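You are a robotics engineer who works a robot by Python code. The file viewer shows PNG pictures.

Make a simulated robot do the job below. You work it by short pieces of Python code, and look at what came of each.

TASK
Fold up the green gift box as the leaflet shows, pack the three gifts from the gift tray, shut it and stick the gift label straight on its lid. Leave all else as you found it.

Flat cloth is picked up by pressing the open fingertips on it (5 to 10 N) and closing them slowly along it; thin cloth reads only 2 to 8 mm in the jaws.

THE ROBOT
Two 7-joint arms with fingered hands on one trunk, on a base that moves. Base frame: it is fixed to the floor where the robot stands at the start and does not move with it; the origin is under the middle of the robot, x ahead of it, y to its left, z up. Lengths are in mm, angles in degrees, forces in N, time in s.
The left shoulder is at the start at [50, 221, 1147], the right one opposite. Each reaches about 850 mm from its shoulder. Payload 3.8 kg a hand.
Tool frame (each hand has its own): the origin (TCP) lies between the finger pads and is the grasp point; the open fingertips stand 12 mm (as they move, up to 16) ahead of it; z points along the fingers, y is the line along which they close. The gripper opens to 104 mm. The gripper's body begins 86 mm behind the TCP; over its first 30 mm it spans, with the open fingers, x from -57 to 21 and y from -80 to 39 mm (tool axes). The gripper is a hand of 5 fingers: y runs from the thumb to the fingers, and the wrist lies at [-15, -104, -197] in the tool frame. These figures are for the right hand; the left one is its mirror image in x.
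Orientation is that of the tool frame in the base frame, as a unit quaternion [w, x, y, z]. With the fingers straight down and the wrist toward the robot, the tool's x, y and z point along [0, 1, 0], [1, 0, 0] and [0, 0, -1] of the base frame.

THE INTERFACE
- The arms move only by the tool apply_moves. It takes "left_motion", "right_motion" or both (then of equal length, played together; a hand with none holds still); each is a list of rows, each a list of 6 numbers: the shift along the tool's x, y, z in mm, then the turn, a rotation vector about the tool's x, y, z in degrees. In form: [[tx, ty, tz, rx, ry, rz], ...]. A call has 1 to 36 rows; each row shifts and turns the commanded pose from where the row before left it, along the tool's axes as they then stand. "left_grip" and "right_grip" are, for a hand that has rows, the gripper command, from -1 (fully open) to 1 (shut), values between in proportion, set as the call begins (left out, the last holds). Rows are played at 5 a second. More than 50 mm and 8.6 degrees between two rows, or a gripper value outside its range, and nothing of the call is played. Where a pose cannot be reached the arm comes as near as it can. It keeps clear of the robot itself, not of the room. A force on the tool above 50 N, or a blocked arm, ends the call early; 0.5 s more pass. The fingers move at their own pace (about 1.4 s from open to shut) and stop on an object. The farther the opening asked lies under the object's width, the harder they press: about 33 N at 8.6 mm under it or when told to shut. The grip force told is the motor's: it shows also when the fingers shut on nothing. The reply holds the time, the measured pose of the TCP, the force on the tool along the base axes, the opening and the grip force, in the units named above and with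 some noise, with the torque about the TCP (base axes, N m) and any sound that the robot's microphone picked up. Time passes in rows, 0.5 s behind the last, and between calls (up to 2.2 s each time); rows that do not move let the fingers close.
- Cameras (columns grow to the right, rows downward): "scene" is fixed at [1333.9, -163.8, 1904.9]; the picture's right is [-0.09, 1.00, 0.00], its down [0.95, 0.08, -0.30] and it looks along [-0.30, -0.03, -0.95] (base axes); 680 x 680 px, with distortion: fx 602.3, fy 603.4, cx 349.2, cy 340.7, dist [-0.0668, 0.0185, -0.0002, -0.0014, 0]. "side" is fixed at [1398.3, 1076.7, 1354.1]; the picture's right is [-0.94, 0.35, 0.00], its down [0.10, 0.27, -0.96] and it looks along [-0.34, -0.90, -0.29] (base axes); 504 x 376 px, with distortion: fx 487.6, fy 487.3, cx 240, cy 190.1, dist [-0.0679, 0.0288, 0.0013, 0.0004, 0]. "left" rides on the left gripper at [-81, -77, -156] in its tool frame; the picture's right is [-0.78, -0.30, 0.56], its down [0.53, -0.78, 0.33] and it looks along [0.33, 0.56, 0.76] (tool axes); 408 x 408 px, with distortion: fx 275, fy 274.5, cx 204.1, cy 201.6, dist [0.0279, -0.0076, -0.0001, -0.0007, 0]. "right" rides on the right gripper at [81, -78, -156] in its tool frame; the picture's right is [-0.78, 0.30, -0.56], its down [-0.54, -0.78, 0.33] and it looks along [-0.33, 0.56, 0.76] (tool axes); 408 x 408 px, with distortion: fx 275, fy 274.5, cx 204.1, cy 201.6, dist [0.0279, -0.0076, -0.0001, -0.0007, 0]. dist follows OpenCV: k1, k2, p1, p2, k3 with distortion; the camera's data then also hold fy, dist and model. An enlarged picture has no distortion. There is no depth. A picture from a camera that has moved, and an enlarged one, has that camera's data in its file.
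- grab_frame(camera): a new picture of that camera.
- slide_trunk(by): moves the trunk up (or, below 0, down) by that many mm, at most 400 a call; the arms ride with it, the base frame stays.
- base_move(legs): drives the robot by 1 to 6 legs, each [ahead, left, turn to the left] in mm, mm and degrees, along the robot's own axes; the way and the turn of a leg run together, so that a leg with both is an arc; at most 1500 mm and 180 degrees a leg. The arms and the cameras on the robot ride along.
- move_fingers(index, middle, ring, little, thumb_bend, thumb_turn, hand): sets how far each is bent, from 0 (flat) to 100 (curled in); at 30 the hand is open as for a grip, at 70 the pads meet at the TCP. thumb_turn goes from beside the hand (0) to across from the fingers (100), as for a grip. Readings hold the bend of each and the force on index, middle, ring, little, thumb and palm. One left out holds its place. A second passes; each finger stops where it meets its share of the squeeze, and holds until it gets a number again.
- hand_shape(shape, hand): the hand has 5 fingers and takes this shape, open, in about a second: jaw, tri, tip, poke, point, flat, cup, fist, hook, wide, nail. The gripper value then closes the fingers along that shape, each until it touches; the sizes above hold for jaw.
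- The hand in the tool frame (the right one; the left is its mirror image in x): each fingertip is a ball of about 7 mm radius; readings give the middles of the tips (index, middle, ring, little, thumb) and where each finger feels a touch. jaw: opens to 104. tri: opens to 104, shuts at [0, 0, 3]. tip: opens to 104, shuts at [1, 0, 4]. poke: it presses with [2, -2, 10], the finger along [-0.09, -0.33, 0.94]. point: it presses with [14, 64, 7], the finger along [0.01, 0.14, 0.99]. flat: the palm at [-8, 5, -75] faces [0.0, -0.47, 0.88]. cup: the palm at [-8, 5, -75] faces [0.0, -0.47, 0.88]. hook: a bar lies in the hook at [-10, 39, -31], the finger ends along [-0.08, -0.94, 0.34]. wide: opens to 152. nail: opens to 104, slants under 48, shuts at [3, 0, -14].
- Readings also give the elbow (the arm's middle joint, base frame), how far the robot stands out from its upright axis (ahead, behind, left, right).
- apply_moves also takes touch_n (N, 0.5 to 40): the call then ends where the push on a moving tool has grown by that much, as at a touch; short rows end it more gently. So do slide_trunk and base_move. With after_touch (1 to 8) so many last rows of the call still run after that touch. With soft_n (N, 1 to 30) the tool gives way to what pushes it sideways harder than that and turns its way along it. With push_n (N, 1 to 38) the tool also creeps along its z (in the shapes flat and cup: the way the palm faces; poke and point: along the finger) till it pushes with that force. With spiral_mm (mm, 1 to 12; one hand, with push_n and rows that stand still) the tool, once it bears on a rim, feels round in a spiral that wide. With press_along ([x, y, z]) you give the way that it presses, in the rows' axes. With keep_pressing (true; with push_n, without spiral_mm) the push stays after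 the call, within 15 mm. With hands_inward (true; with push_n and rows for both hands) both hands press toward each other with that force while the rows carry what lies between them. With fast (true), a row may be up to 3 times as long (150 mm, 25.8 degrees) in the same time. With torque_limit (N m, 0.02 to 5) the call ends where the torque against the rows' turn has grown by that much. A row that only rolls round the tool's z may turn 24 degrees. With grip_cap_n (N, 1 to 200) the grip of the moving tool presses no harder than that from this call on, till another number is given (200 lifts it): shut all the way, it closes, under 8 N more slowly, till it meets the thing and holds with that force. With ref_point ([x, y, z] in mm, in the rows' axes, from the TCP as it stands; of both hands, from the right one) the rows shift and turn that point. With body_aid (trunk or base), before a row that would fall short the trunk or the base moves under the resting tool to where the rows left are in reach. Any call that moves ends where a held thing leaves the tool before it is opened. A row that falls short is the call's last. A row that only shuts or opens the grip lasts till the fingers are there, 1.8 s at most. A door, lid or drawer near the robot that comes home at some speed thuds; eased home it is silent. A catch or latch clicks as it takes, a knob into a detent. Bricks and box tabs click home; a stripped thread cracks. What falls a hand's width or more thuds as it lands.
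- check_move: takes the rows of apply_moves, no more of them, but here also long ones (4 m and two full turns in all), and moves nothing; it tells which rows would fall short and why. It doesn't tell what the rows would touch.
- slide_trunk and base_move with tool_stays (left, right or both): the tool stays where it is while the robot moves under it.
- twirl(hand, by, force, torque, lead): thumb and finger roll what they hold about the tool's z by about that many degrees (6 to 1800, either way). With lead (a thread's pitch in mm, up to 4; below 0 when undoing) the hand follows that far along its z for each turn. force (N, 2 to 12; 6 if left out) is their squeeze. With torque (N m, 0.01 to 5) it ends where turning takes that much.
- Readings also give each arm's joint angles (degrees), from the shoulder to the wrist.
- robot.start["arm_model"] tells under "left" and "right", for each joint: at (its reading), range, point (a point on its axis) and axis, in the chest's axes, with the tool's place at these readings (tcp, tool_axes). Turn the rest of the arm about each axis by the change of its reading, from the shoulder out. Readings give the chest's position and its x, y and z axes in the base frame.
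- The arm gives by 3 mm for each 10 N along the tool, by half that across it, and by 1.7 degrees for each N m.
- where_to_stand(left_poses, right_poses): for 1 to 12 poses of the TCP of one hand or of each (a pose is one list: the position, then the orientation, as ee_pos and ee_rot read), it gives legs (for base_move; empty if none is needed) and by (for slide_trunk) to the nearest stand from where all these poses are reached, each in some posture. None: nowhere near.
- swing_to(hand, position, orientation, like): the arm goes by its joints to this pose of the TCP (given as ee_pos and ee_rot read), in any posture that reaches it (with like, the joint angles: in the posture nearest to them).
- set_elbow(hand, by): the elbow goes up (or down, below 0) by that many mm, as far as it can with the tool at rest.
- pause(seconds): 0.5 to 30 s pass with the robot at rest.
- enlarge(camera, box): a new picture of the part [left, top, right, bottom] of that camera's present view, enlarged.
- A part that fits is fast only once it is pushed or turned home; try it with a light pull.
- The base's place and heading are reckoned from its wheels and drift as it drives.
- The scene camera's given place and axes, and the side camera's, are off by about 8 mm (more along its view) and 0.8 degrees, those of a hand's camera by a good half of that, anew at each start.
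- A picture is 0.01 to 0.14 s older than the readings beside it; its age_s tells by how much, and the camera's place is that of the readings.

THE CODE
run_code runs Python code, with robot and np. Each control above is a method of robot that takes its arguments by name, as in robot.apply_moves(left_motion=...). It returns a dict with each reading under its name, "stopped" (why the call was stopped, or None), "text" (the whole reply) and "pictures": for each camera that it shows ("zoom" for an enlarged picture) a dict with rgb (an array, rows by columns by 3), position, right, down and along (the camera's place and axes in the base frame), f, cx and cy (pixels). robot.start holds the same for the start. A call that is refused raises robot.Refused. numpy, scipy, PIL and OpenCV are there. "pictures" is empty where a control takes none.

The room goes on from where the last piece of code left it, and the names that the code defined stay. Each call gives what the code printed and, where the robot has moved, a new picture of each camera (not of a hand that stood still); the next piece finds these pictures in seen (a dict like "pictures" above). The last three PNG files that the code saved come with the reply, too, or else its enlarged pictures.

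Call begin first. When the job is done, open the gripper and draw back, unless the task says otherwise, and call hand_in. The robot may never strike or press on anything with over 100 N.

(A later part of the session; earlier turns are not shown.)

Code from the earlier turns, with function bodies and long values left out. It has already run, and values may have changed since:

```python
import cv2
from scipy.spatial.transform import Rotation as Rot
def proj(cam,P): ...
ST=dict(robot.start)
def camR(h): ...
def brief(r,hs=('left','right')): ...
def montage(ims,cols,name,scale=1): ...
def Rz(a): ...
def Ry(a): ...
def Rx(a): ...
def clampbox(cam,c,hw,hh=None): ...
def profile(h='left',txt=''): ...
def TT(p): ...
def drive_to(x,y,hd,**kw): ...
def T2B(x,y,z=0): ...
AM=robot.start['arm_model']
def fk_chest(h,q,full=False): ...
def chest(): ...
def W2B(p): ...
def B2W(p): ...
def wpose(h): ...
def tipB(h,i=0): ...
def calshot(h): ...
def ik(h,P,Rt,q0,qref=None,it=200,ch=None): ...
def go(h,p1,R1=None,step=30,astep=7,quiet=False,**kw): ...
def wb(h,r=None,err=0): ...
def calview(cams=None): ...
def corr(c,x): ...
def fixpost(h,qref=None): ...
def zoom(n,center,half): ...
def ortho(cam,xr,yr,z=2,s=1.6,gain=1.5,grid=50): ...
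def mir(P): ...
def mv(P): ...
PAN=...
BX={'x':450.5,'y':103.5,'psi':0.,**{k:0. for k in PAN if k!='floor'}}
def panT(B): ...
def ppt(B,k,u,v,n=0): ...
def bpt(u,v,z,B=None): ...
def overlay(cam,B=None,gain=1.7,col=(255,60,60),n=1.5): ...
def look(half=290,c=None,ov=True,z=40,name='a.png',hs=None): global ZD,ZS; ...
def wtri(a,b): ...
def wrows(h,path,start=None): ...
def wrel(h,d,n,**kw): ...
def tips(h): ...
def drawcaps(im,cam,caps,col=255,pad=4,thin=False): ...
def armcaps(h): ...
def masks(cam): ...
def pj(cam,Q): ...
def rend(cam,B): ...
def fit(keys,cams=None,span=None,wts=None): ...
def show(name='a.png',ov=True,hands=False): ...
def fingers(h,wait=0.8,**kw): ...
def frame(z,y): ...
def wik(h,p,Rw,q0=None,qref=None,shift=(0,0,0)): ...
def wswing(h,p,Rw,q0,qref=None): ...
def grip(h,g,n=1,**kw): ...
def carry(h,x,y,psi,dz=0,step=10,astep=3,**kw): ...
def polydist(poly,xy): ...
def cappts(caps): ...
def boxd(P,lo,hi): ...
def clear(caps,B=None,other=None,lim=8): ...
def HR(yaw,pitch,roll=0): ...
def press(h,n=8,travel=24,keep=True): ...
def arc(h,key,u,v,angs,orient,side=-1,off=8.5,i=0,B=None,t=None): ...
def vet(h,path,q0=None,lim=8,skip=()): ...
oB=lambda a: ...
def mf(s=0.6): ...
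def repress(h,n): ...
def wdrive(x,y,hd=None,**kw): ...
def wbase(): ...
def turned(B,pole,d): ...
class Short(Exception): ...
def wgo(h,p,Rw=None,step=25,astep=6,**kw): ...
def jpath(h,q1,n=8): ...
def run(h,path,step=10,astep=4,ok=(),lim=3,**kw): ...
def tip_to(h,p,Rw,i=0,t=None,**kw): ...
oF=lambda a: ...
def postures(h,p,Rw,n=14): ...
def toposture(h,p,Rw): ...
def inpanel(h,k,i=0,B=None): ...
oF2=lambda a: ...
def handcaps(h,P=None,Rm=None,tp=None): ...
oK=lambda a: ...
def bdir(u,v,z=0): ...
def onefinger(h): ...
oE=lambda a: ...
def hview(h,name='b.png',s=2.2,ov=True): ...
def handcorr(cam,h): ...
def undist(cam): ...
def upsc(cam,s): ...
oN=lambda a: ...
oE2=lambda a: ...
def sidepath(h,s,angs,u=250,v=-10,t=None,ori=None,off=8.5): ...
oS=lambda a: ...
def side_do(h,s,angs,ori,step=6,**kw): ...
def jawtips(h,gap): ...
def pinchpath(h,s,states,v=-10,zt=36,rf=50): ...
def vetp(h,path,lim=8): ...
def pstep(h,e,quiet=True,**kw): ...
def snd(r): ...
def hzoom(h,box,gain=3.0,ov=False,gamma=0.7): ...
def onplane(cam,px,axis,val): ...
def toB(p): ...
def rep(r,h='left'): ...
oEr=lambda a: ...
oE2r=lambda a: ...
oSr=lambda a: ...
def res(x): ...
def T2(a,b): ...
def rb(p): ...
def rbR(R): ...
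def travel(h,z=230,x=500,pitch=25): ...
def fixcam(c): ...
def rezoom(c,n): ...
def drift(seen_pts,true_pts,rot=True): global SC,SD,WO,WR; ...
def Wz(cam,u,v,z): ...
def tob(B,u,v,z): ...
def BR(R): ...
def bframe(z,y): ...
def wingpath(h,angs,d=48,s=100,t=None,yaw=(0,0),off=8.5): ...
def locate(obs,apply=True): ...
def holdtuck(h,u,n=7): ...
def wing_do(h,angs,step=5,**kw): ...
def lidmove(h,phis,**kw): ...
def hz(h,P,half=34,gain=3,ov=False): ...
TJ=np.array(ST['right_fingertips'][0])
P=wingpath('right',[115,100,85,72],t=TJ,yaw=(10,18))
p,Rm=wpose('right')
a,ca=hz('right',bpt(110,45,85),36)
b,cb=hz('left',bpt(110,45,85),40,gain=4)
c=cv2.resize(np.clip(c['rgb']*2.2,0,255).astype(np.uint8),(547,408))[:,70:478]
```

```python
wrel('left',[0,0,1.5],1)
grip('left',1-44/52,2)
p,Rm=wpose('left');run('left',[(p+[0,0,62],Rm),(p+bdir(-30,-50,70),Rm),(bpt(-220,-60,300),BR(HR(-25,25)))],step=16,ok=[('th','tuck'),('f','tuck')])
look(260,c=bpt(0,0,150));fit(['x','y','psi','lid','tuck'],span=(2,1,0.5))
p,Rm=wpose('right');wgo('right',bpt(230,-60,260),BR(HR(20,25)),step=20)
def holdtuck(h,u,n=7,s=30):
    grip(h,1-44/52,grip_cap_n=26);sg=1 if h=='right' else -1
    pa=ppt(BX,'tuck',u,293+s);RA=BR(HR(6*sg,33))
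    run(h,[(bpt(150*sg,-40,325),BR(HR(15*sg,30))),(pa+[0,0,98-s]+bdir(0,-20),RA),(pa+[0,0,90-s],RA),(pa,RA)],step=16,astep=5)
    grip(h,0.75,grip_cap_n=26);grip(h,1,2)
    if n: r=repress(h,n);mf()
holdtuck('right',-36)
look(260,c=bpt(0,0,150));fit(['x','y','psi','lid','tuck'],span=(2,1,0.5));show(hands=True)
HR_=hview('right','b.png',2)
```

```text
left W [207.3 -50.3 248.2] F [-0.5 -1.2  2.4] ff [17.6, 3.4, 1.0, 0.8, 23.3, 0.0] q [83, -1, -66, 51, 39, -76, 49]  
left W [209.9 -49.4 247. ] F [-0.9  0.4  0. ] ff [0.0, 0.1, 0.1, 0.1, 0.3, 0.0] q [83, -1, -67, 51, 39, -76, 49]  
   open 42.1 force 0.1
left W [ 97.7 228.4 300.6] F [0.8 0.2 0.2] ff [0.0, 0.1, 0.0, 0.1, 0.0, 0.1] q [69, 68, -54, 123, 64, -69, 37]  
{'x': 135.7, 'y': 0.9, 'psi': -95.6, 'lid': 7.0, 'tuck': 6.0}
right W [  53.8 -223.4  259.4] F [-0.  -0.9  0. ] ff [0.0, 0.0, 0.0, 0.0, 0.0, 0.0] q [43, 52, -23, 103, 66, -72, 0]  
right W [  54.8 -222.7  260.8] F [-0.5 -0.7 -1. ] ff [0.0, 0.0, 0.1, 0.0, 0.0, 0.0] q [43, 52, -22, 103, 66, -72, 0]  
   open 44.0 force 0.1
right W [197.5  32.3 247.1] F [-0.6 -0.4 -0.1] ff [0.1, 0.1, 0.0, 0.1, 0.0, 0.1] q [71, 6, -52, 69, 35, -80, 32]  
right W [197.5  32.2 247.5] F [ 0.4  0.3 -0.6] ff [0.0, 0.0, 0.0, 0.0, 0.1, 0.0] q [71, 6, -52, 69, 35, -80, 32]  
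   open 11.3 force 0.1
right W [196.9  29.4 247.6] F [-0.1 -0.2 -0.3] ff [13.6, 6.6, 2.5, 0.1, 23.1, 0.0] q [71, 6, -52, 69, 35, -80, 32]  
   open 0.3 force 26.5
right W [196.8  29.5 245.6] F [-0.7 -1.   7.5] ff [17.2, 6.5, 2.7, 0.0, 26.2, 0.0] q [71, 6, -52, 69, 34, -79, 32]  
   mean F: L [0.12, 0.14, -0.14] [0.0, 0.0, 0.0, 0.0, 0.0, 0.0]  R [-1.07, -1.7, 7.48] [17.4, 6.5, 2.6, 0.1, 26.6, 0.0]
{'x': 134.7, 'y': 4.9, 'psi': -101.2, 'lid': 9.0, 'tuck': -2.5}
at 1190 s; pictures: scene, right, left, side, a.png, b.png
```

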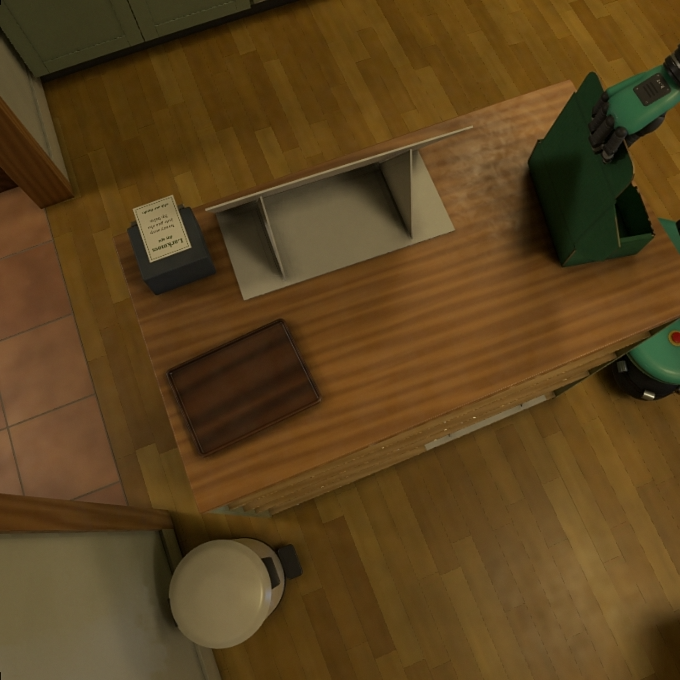

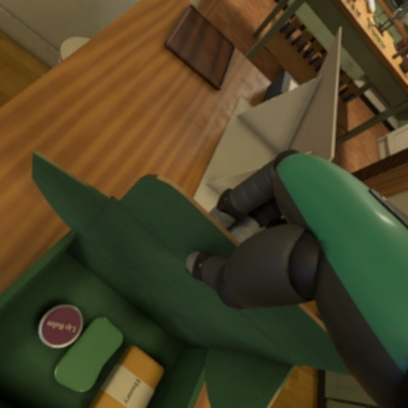

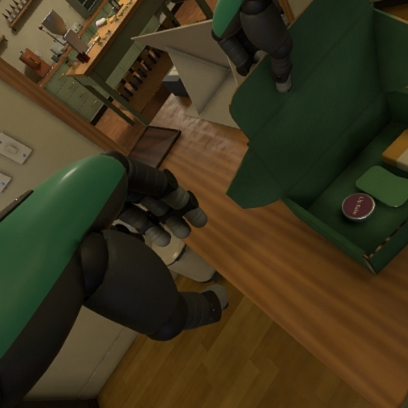

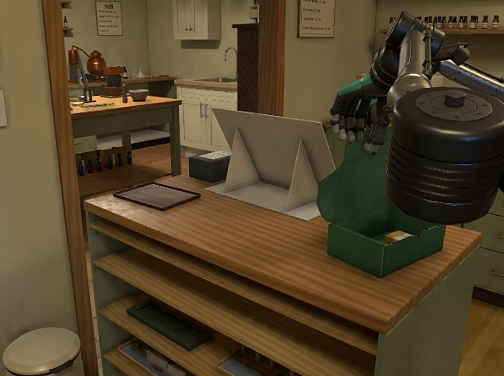

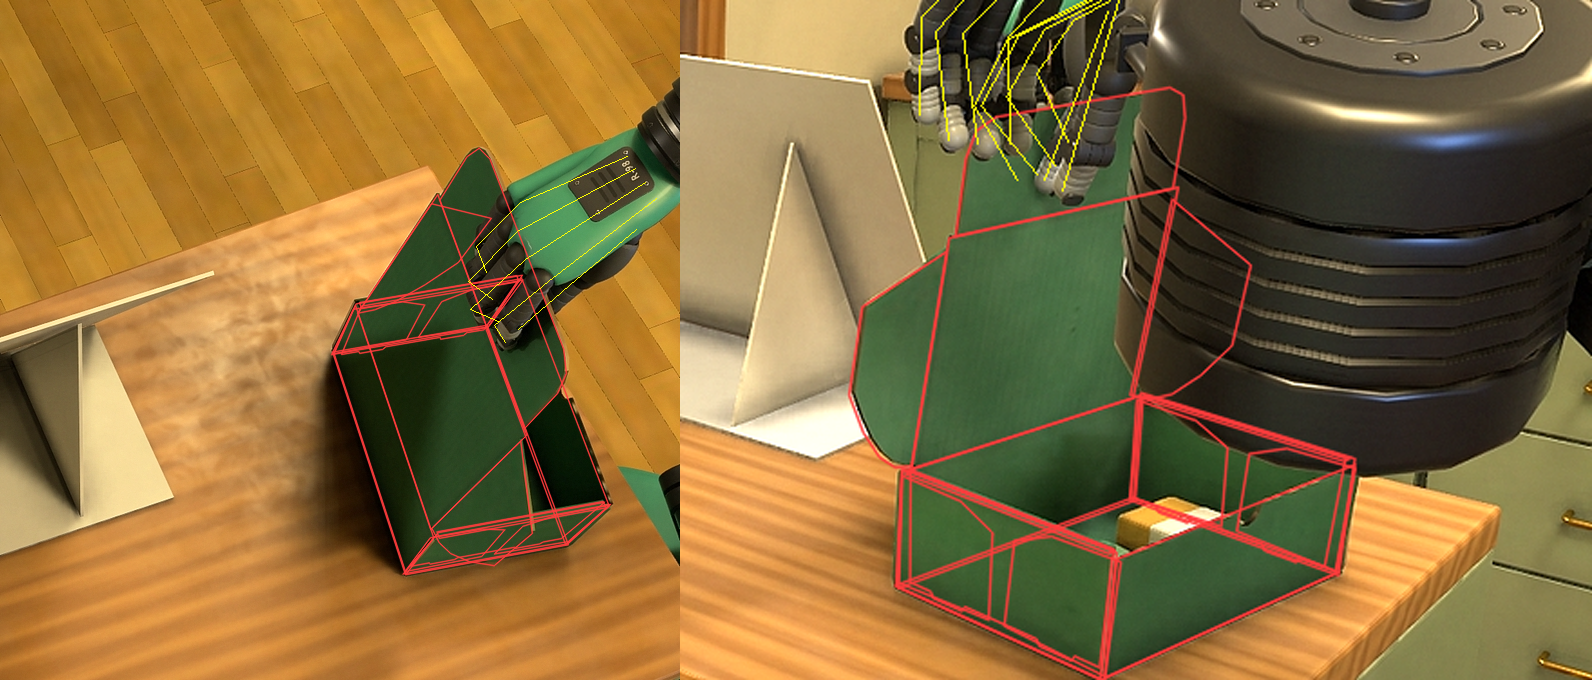

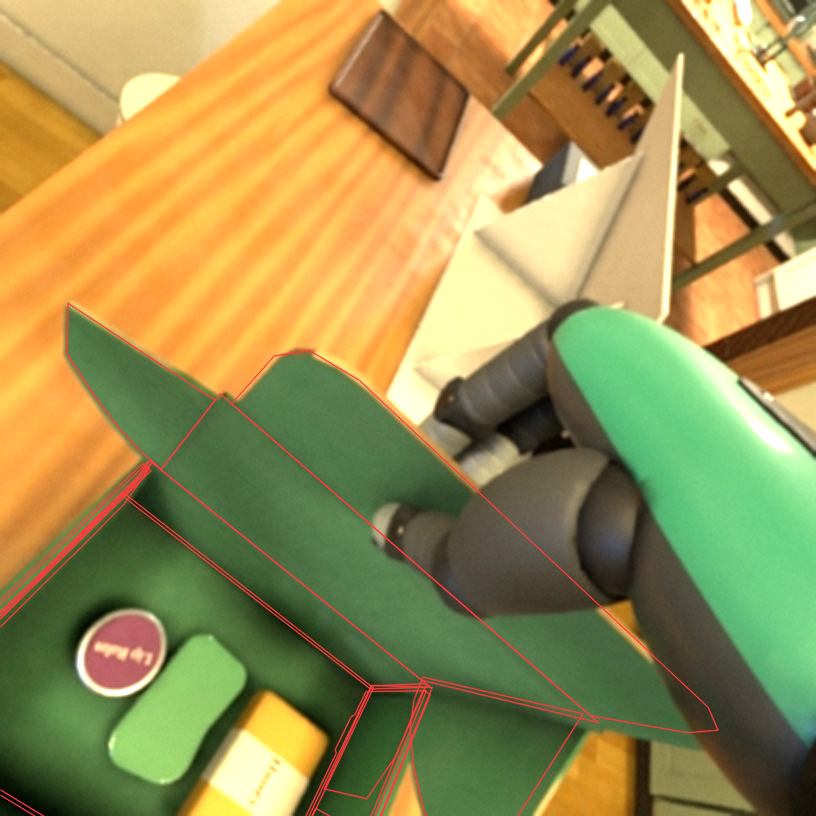

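```python
r=lidmove('right',[4],push_n=6);repress('right',7);BX.update(tuck=0,lid=3.5)
grip('left',-1,grip_cap_n=200);grip('left',-1,1)
TL=np.array(ST['left_fingertips'][0]);print(TL)
PW=wingpath('left',[-14],t=TL,yaw=(10,18));p0,R0,_=PW[0]
run('left',[(p0+bdir(-55,-45,10),R0),(p0+bdir(-32,0,0),R0),(p0,R0)],step=18,astep=6,lim=2)
HR_=hview('right','c.png',2)
wing_do('left',[0,10,20,32,45,60])
look(260,c=bpt(0,0,150));show(hands=True)
HR_=hview('right','b.png',2)
```

```text
right W [211.3  27.2 247.4] F [-1.6 -1.6  5.7] ff [16.1, 6.7, 2.4, 0.0, 25.5, 0.0] q [75, 1, -50, 55, 38, -79, 27]  
right W [210.4  25.9 246.1] F [-0.9 -0.6  7.3] ff [16.8, 5.5, 2.6, 0.0, 25.3, 0.0] q [75, 1, -50, 56, 38, -79, 27]  
left W [ 99.4 227.9 301.5] F [-0.1  0.  -0.2] ff [0.0, 0.0, 0.0, 0.1, 0.0, 0.1] q [69, 68, -54, 123, 64, -69, 36]  
   open 97.5 force 0.0
left W [ 98.3 227.1 301. ] F [-0.2 -0.1 -0.3] ff [0.1, 0.0, 0.0, 0.0, 0.1, 0.1] q [69, 68, -54, 123, 64, -69, 36]  
   open 97.5 force 0.1
[-6.9 55.6  4. ]
left W [199.8 135.8 169.5] F [ 0.9 -0.3  0.4] ff [0.5, 0.1, 0.0, 0.1, 0.0, 0.1] q [24, 33, -27, 78, 135, -26, -7]  
left W [141.7 135.8 167.1] F [ 3.   0.4 -0.4] ff [2.2, 0.0, 0.0, 0.1, 0.1, 0.0] q [11, 37, -25, 96, 133, -13, -6]  
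   mean F: L [1.61, 1.2, -0.16] [1.9, 0.0, 0.0, 0.1, 0.0, 0.0]  R [-1.48, -1.25, 7.0] [19.2, 4.0, 2.3, 0.0, 26.7, 0.0]
at 1211 s; pictures: scene, right, left, side, c.png, a.png, b.png
```

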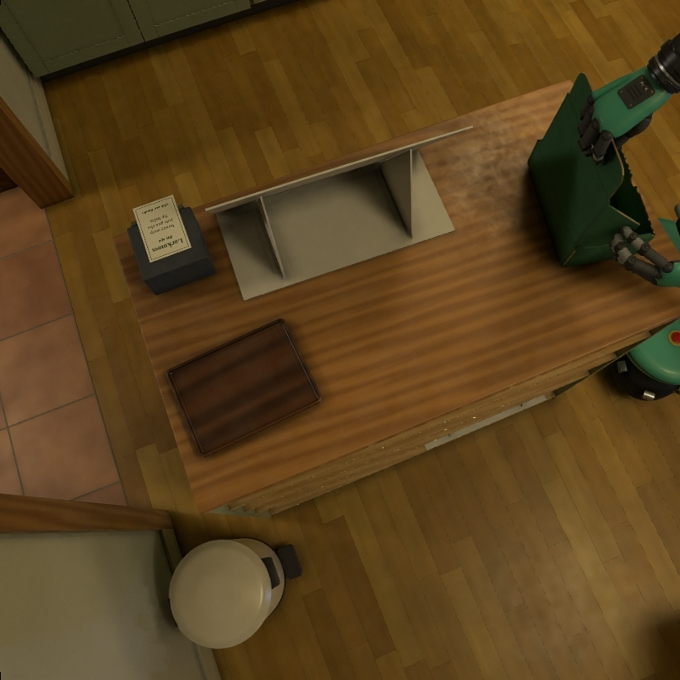

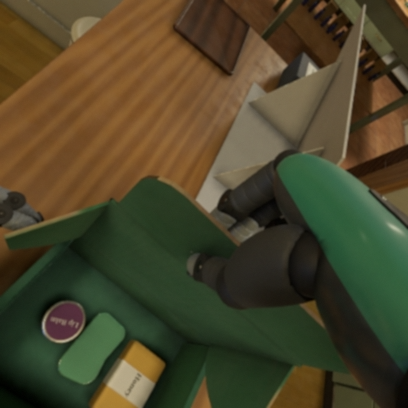

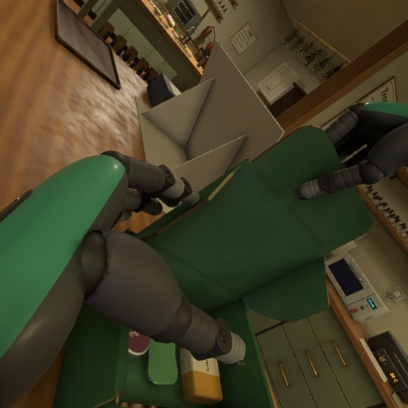

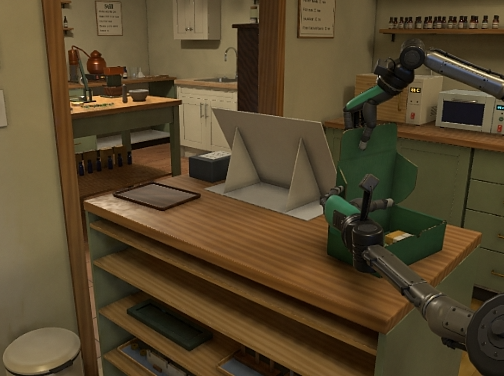

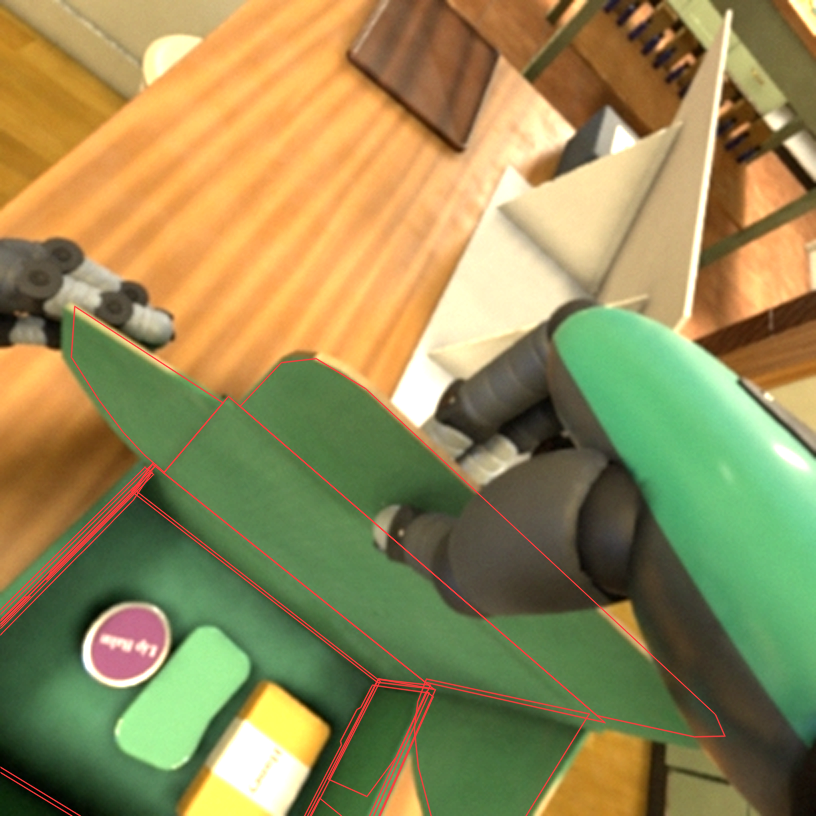

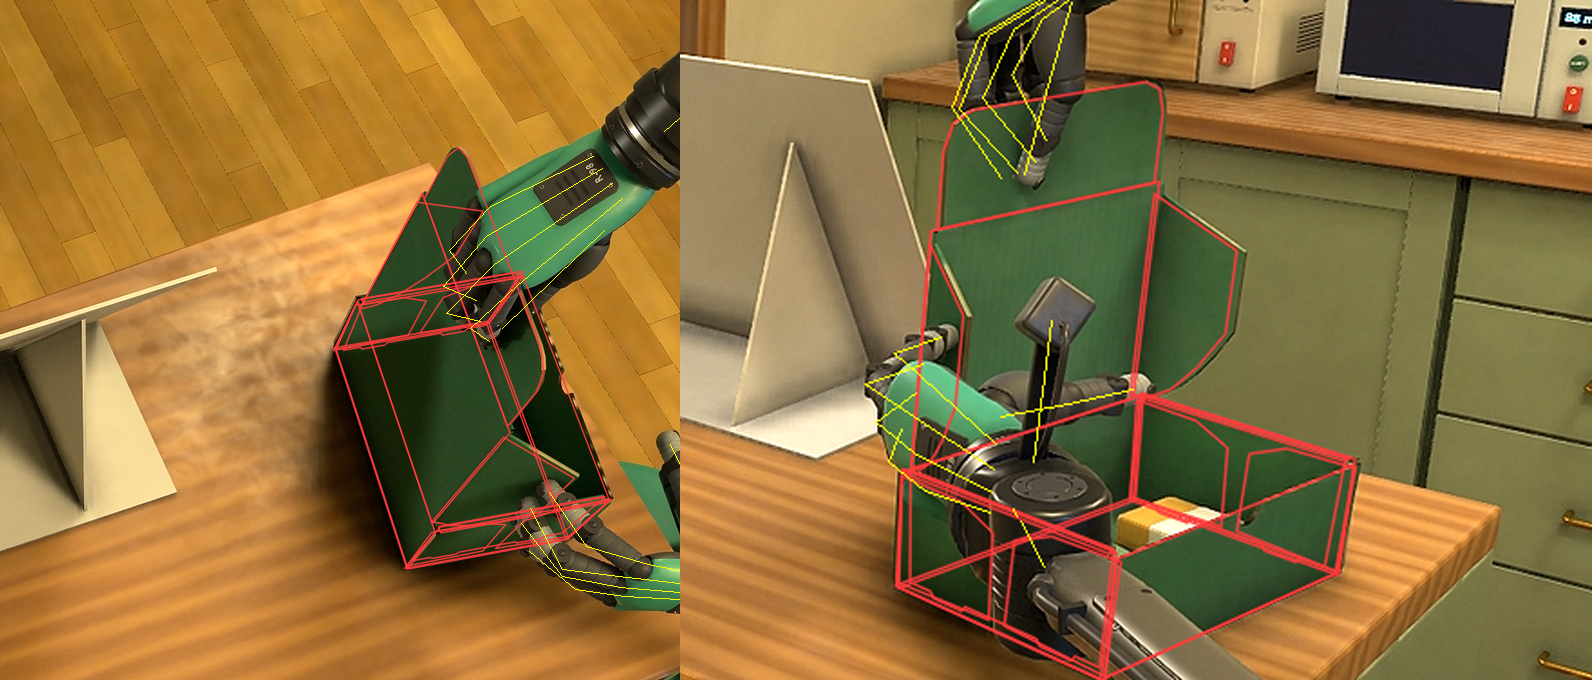

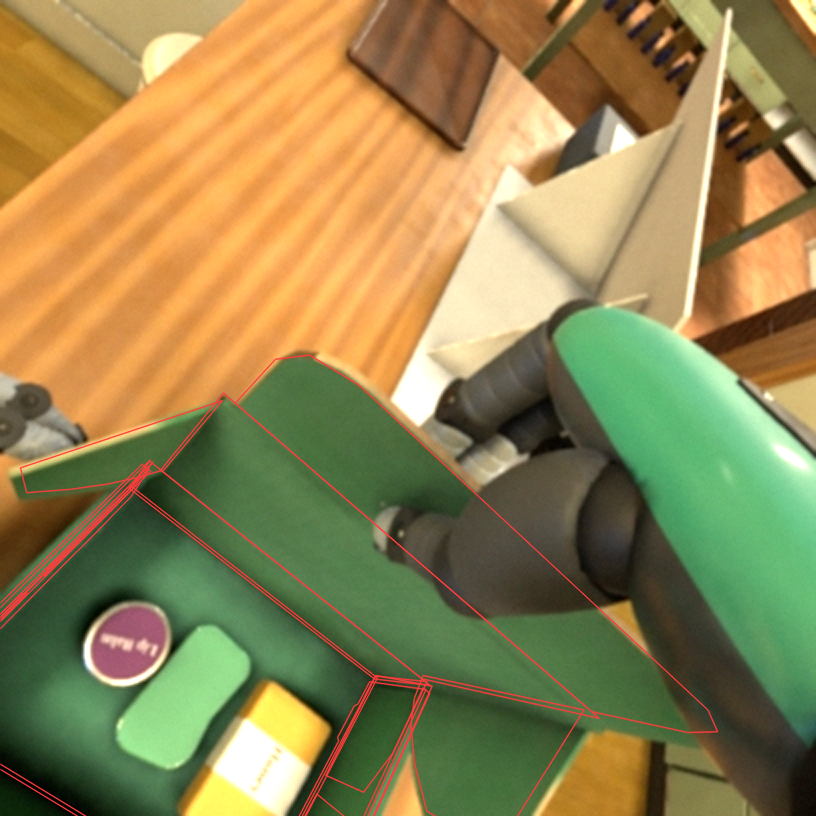

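```python
TL=np.array(ST['left_fingertips'][0])
P=wingpath('left',[75,90,105,118,130],t=TL,yaw=(33.5,0));run('left',P,step=5,astep=3,ok=[('f','wl')]);BX['wl']=130;mf()
HR_=hview('right','c.png',2)
P=wingpath('left',[115,100,85,72],t=TL,yaw=(20,0));run('left',P,step=7,ok='*');BX['wl']=91
p,Rm=wpose('left');wgo('left',p+bdir(-60,-20,0),ok='*',step=12)
HR_=hview('right','b.png',2)
look(260,c=bpt(0,0,150));show(hands=True)
```

```text
left W [135.4  94.5 166.1] F [-0.7  4.9  0.9] ff [4.4, 0.3, 0.0, 0.1, 0.1, 0.1] q [22, 34, -32, 85, 135, -28, -6]  
   mean F: L [-1.16, 4.21, 0.65] [0.0, 2.6, 0.1, 0.0, 0.0, 0.1]  R [0.54, -2.05, 7.31] [18.5, 4.1, 1.9, 0.1, 24.4, 0.0]
left W [141.  132.8 169.3] F [-0.9 -0.1 -0.5] ff [0.0, 0.0, 0.0, 0.0, 0.0, 0.0] q [16, 39, -27, 90, 135, -24, -5]  
left W [134.8 196.2 168.5] F [-0.4 -0.  -0.5] ff [0.0, 0.0, 0.0, 0.1, 0.0, 0.1] q [9, 44, -19, 92, 140, -30, -7]
at 1223 s; pictures: scene, left, side, c.png, b.png, a.png
```

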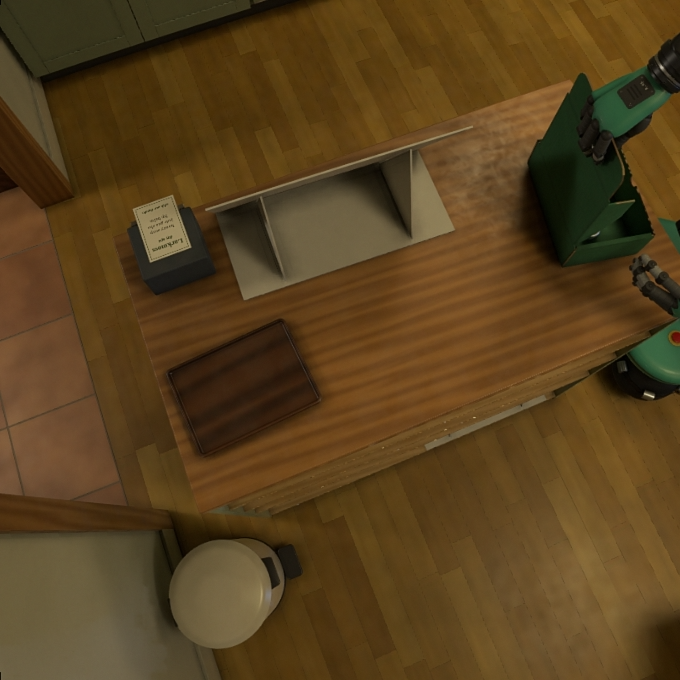

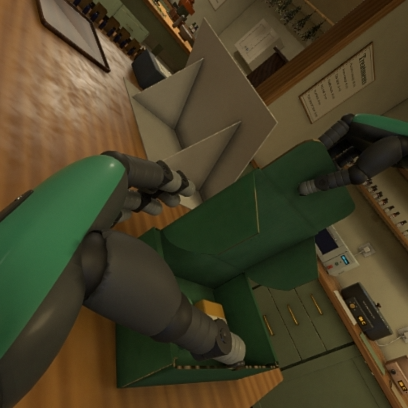

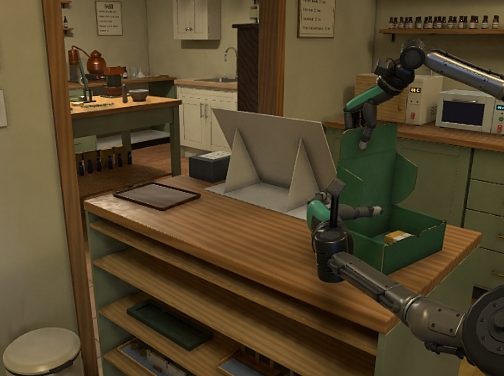

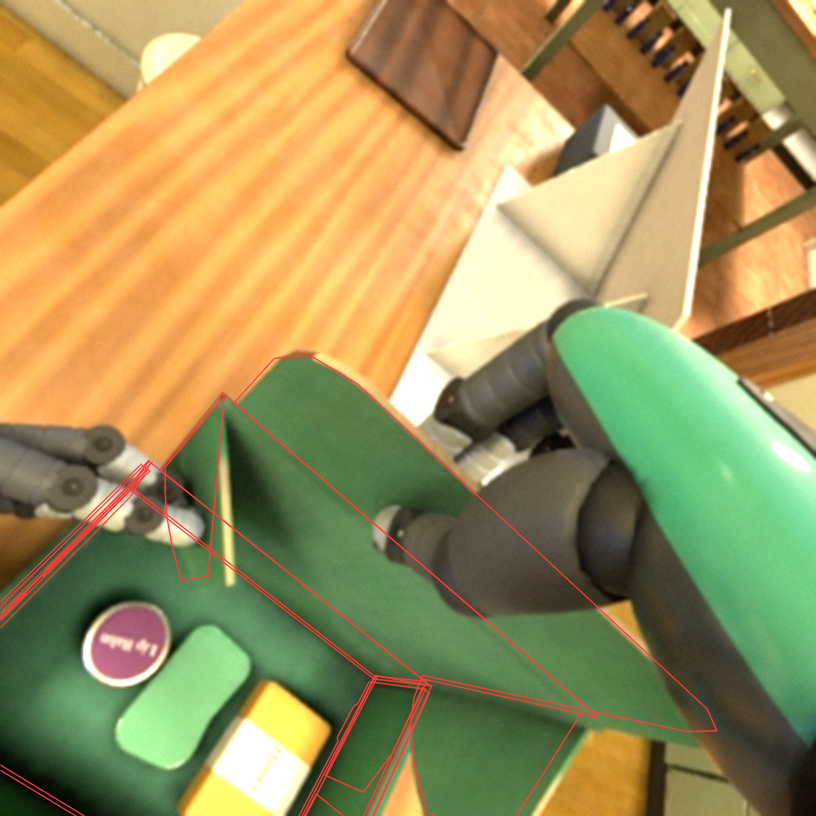

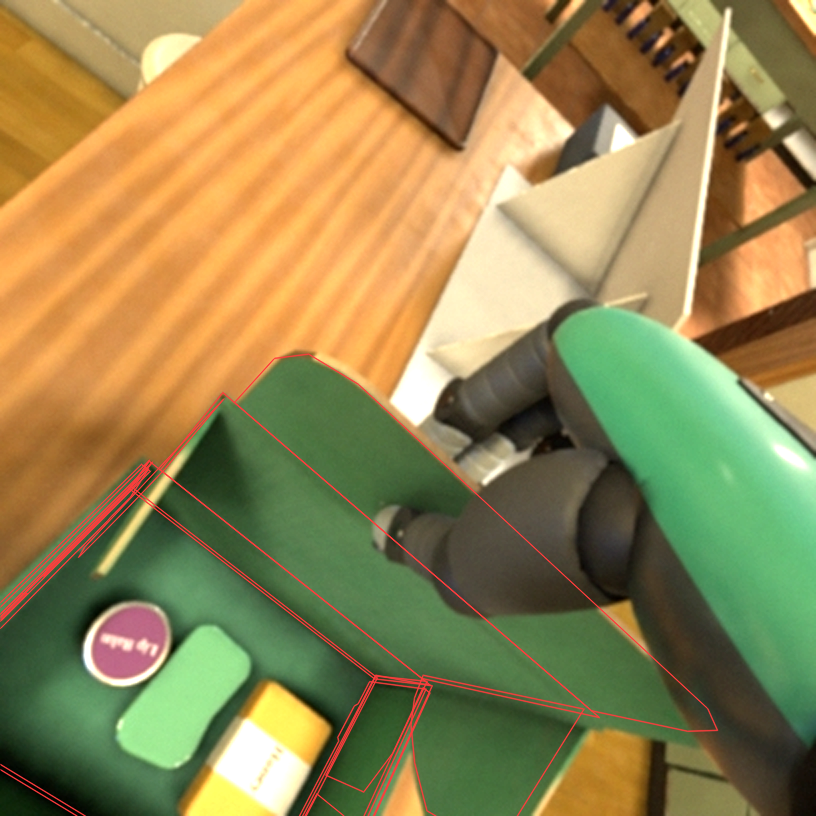

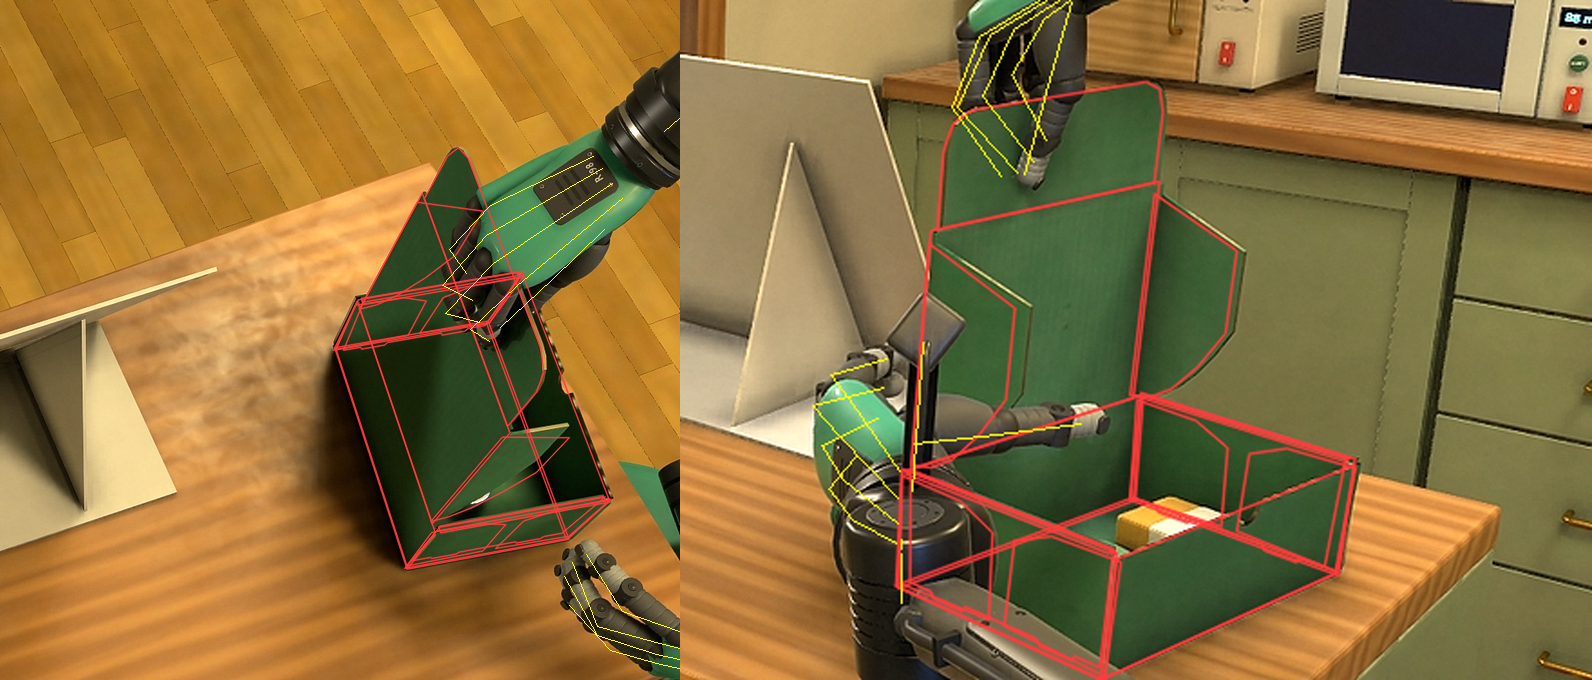

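```python
import inspect
look(260,bpt(0,40,130));show(hands=True)
hview('right','b.png');hview('left','c.png')
print(wpose('right')[0],wpose('left')[0]);print(PAN)
```

```text
[211.1  26.7 245.6] [134.8 196.2 168.5]
{'floor': (None, [(-114, -74.5), (114, -74.5), (114, 74.5), (-114, 74.5)], None, None), 'front': ('floor', [(-113, -74.5), (113, -74.5), (113, -146.5), (-113, -146.5)], (0, -74.5), (0, -1)), 'back': ('floor', [(-113, 74.5), (113, 74.5), (113, 148), (-113, 148)], (0, 74.5), (0, 1)), 'efr': ('front', [(113, -77), (182, -77), (182, -130), (158, -142), (113, -145)], (113, 0), (1, 0)), 'efl': ('front', [(-113, -77), (-182, -77), (-182, -130), (-158, -142), (-113, -145)], (-113, 0), (-1, 0)), 'ebr': ('back', [(113, 77), (182, 77), (182, 130), (158, 142), (113, 145)], (113, 0), (1, 0)), 'ebl': ('back', [(-113, 77), (-182, 77), (-182, 130), (-158, 142), (-113, 145)], (-113, 0), (-1, 0)), 'lid': ('back', [(-105.3, 148), (105.3, 148), (105.3, 293), (-105.3, 293)], (0, 148), (0, 1)), 'wr': ('lid', [(105.3, 150), (120, 153), (135, 163), (152, 183), (168.5, 210), (168.5, 263), (105.3, 285)], (105.3, 0), (1, 0)), 'wl': ('lid', [(-105.3, 150), (-120, 153), (-135, 163), (-152, 183), (-168.5, 210), (-168.5, 263), (-105.3, 285)], (-105.3, 0), (-1, 0)), 'tuck': ('lid', [(-100, 293), (100, 293), (100, 338), (94, 353), (79, 359), (-79, 359), (-94, 353), (-100, 338)], (0, 293), (0, 1)), 'sr': ('floor', [(114, -75.5), (189.5, -75.5), (189.5, 75.5), (114, 75.5)], (114, 0), (1, 0)), 'sl': ('floor', [(-114, -75.5), (-189.5, -75.5), (-189.5, 75.5), (-114, 75.5)], (-114, 0), (-1, 0)), 'tr': ('sr', [(189.5, -71.5), (195.5, -71.5), (195.5, 71.5), (189.5, 71.5)], (189.5, 0), (1, 0)), 'tl': ('sl', [(-189.5, -71.5), (-195.5, -71.5), (-195.5, 71.5), (-189.5, 71.5)], (-189.5, 0), (-1, 0)), 'ir':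 ('tr', [(195.5, -71.5), (266.5, -68.5), (266.5, -52), (270, -50), (270, -28), (266.5, -26), (266.5, 26), (270, 28), (270, 50), (266.5, 52), (266.5, 68.5), (195.5, 71.5)], (195.5, 0), (1, 0)), 'il': ('tl', [(-195.5, -71.5), (-266.5, -68.5), (-266.5, -52), (-270, -50), (-270, -28), (-266.5, -26), (-266.5, 26), (-270, 28), (-270, 50), (-266.5, 52), (-266.5, 68.5), (-195.5, 71.5)], (-195.5, 0), (-1, 0))}
at 1228 s; pictures: a.png, b.png, c.png
```

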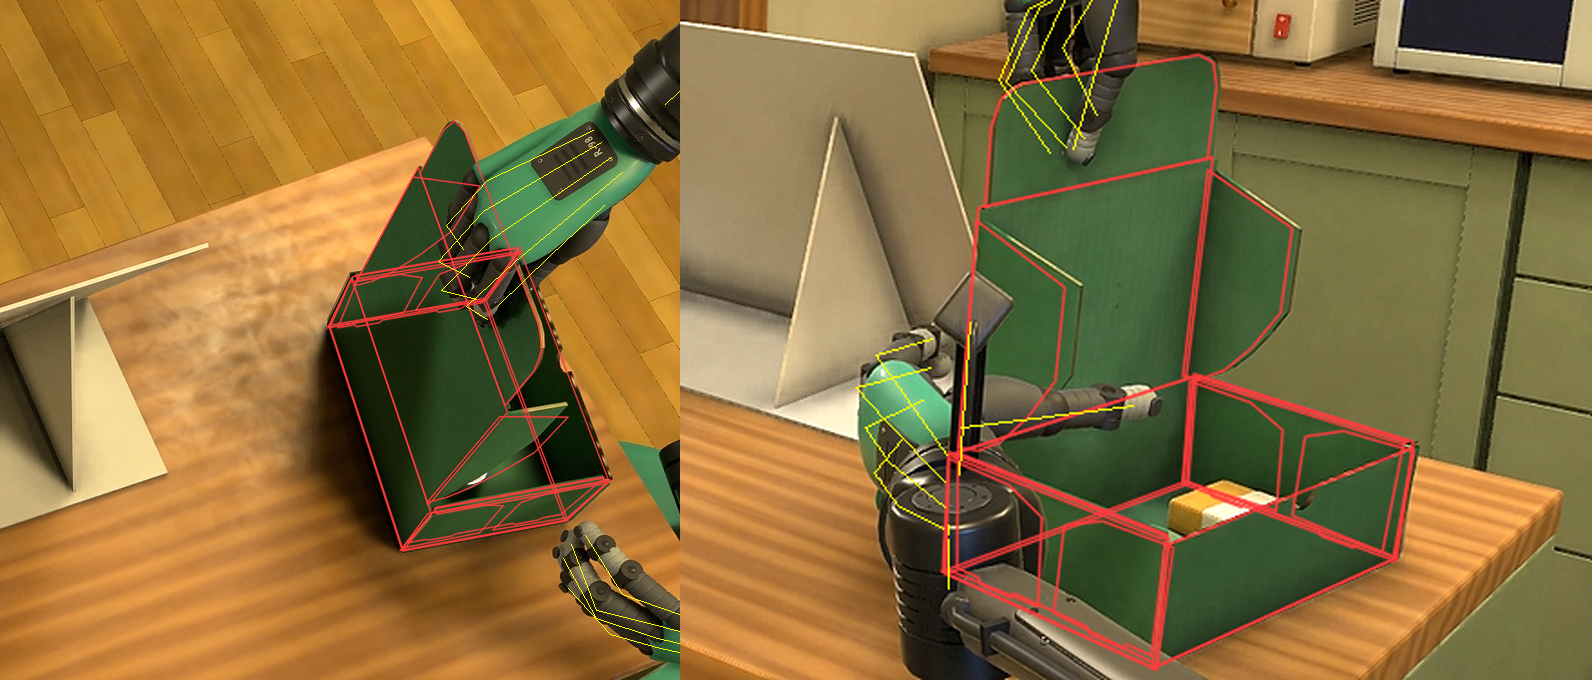

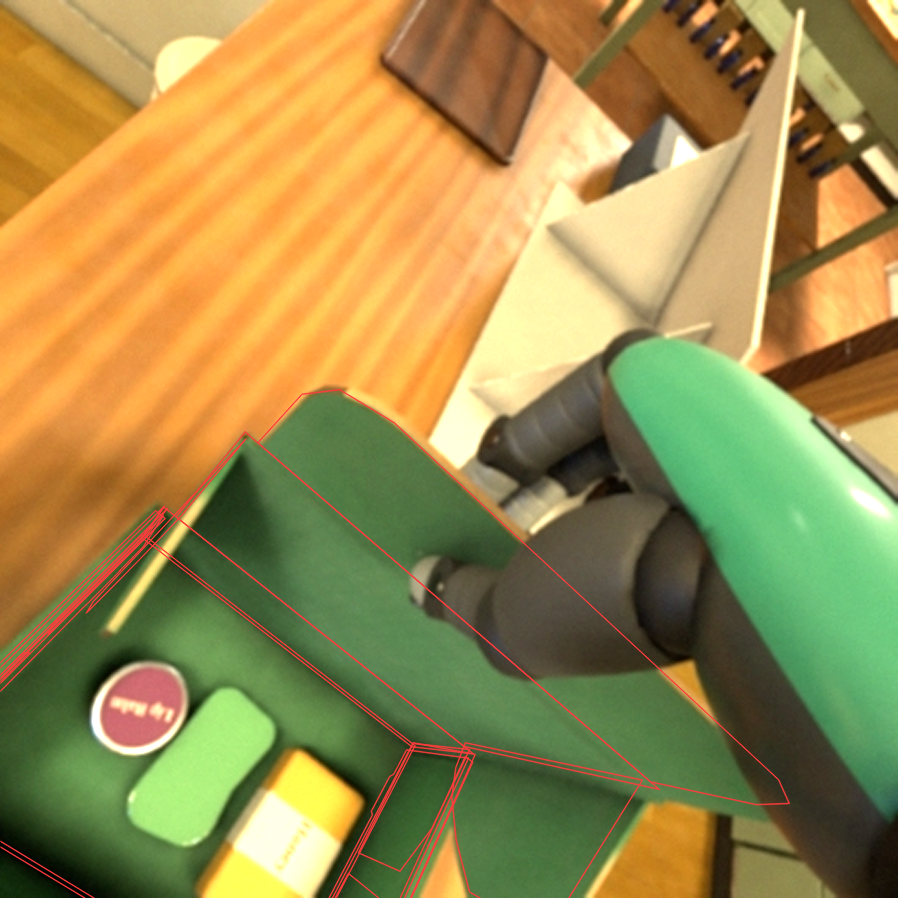

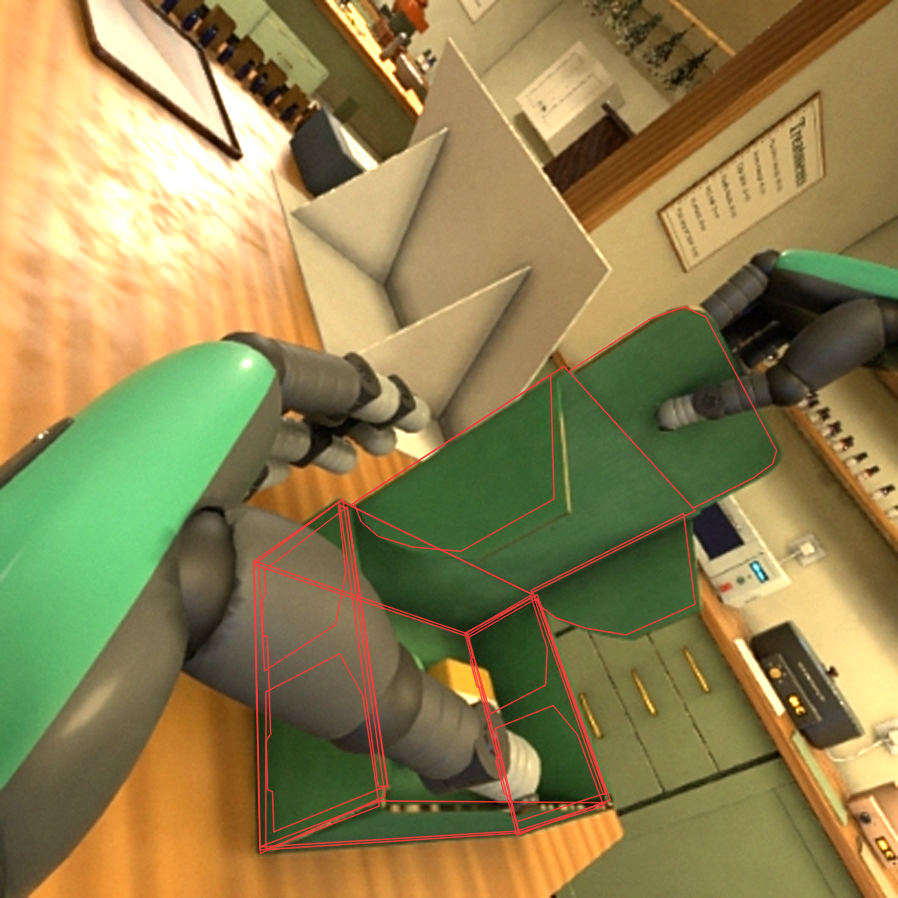

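```python
print(AM['right']['range']);print(ST['right_joint angles'],ST['right_fingertips'],ST['right_opening']);print(chest())
rep(robot.pause(seconds=0.5),'right')
def tuckpath(h,u,s,sts,yaw=0):
    out=[]
    for lid,th,lag in sts:
        Bb=dict(BX,lid=lid,tuck=th);ang=BX['back']+lid+th-90-lag
        Rw=BR(HR(0,35-ang));d=(panT(Bb)['tuck'][:3,2]);Rw=Rot.from_rotvec(d*np.radians(yaw)).as_matrix()@Rw
        out.append((ppt(Bb,'tuck',u,293+s)-3.5*Rw[:,2],Rw,Bb))
    return out
for u,yaw in((-36,0),(10,0),(10,15),(10,-15)):
    print(u,yaw);vet('right',tuckpath('right',u,48,[(3,0,0),(5,20,0),(3,40,5),(0,60,10),(0,80,15),(0,100,20)],yaw),skip=('f0','f1','f2','f3'))
```

```text
[[-66.0, 170.0], [-23.0, 147.0], [-147.0, 147.0], [2.0, 144.0], [-164.0, 164.0], [-115.0, 115.0], [-172.0, 172.0]]
[75.3, 1.2, -50.4, 55.8, 37.6, -79.3, 27.1] [[5.8, 5.7, 3.9], [-11.5, 4.8, 3.8], [-27.4, 2.6, -0.1], [-43.7, 3.1, -11.7], [-0.4, -5.8, 2.1]] 0.3
(array([ 574.9,  805.8, 1294.8]), array([[ 0.3,  1. ,  0. ],
       [-1. ,  0.3, -0. ],
       [-0. ,  0. ,  1. ]]))
open 0.3 [18.2, 4.0, 1.1, 0.1, 23.5, 0.0] F [ 0.7 -0.2  7.3] tips [[-43.0, 75.0, 242.0], [-26.0, 77.0, 241.0], [-35.0, 65.0, 244.0]]
-36 0
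0 [213.9  25.9 271.4] [77, 0, -52, 58, 31, -83, 40]  {'f3d-tuck': -6, 'f1d-tuck': -4, 'f0d-tuck': -3, 'f2d-tuck': -6, 'thd-tuck': -5}
1 [190.1  30.6 267.2] [61, 10, -53, 88, 7, -79, 51]  {'f3d-tuck': -6, 'f1d-tuck': -4, 'f0d-tuck': -3, 'f2d-tuck': -6, 'thd-tuck': -5}
2 [181.9  32.2 259. ] [51, 12, -53, 97, -11, -71, 56]  {'f3d-tuck': -5, 'f1d-tuck': -4, 'f0d-tuck': -3, 'f2d-tuck': -6, 'thd-tuck': -5}
3 [179.7  32.6 247.7] [43, 13, -54, 98, -29, -62, 64]  {'f3d-tuck': -3, 'f1d-tuck': -4, 'f0d-tuck': -3, 'f2d-tuck': -6, 'thd-tuck': -5}
4 [173.1  34.  231.4] [43, 18, -65, 95, -52, -60, 87]  {'f3d-tuck': -2, 'f1d-tuck': -4, 'f0d-tuck': -4, 'f2d-tuck': -6, 'thd-tuck': -5}
5 [172.2  34.1 213.9] [52, 18, -85, 83, -67, -72, 112]  {'f3d-tuck': -1, 'f1d-tuck': -5, 'f0d-tuck': -4, 'f2d-tuck': -5, 'thd-tuck': -6}
10 0
0 [205.  -19.2 271.4] [75, 7, -51, 64, 33, -84, 38]  {'f3d-tuck': -6, 'f1d-tuck': -4, 'f0d-tuck': -3, 'f2d-tuck': -6, 'thd-tuck': -5}
1 [181.2 -14.5 267.2] [58, 16, -50, 93, 10, -77, 48]  {'f3d-tuck': -6, 'f1d-tuck': -4, 'f0d-tuck': -3, 'f2d-tuck': -6, 'thd-tuck': -5}
2 [172.9 -12.9 259. ] [47, 18, -49, 102, -8, -69, 52]  {'f3d-tuck': -5, 'f1d-tuck': -4, 'f0d-tuck': -3, 'f2d-tuck': -6, 'thd-tuck': -5}
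3 [170.8 -12.5 247.7] [38, 18, -48, 103, -27, -58, 60]  {'f3d-tuck': -3, 'f1d-tuck': -4, 'f0d-tuck': -3, 'f2d-tuck': -6, 'thd-tuck': -5}
4 [164.2 -11.2 231.4] [38, 23, -59, 100, -53, -55, 86]  {'f3d-tuck': -2, 'f1d-tuck': -4, 'f0d-tuck': -4, 'f2d-tuck': -6, 'thd-tuck': -5}
5 [163.3 -11.  213.9] [50, 25, -82, 88, -69, -69, 114]  {'f3d-tuck': -1, 'f1d-tuck': -5, 'f0d-tuck': -4, 'f2d-tuck': -5, 'thd-tuck': -6}
10 15
0 [205.1 -18.4 271.3] [79, 1, -57, 57, 25, -89, 34]  {'f3d-tuck': 0, 'f1d-tuck': -4, 'f0d-tuck': -3, 'f2d-tuck': -6, 'thd-tuck': -5}
1 [181.4 -13.6 267.1] [64, 11, -58, 87, 3, -87, 47]  {'f3d-tuck': 0, 'f1d-tuck': -4, 'f0d-tuck': -3, 'f2d-tuck': -6, 'thd-tuck': -5}
2 [173.2 -12.  258.9] [56, 14, -59, 95, -15, -83, 55]  {'f3d-tuck': 0, 'f1d-tuck': -4, 'f0d-tuck': -3, 'f2d-tuck': -6, 'thd-tuck': -5}
3 [171.1 -11.6 247.6] [49, 15, -62, 96, -32, -78, 65]  {'f3d-tuck': 0, 'f1d-tuck': -4, 'f0d-tuck': -3, 'f2d-tuck': -6, 'thd-tuck': -5}
4 [164.5 -10.3 231.4] [47, 17, -70, 92, -51, -77, 85]  {'f3d-tuck': 1, 'f1d-tuck': -4, 'f0d-tuck': -4, 'f2d-tuck': -6, 'thd-tuck': -5}
5 [163.6 -10.2 213.9] [52, 15, -84, 80, -63, -85, 106]  {'f3d-tuck': 1, 'f1d-tuck': -5, 'f0d-tuck': -4, 'f2d-tuck': -5, 'thd-tuck': -6}
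10 -15
0 [204.8 -20.1 271.3] [70, 12, -44, 69, 40, -78, 40]  {'f3d-tuck': -6, 'f1d-tuck': -4, 'f0d-tuck': -3, 'f2d-tuck': -6, 'thd-tuck': -5}
1 [181.  -15.4 267.1] [52, 20, -42, 96, 20, -66, 47]  {'f3d-tuck': -6, 'f1d-tuck': -4, 'f0d-tuck': -3, 'f2d-tuck': -6, 'thd-tuck': -5}
2 [172.8 -13.8 258.9] [40, 20, -38, 104, 4, -55, 46]  {'f3d-tuck': -5, 'f1d-tuck': -4, 'f0d-tuck': -3, 'f2d-tuck': -6, 'thd-tuck': -5}
3 [170.7 -13.4 247.6] [26, 13, -30, 105, -9, -39, 38]  {'f3d-tuck': -3, 'f1d-tuck': -4, 'f0d-tuck': -3, 'f2d-tuck': -6, 'thd-tuck': -5}
4 [164.1 -12.  231.4] [11, -5, -16, 101, 3, -12, -2]  {'f3d-tuck': -2, 'f1d-tuck': -4, 'f0d-tuck': -4, 'f2d-tuck': -6, 'thd-tuck': -5}
5 [163.2 -11.8 213.9] [13, 4, -24, 90, 26, 16, -21]  {'f3d-tuck': -1, 'f1d-tuck': -5, 'f0d-tuck': -4, 'f2d-tuck': -5, 'thd-tuck': -6}
at 1230 s; pictures: scene, side
```

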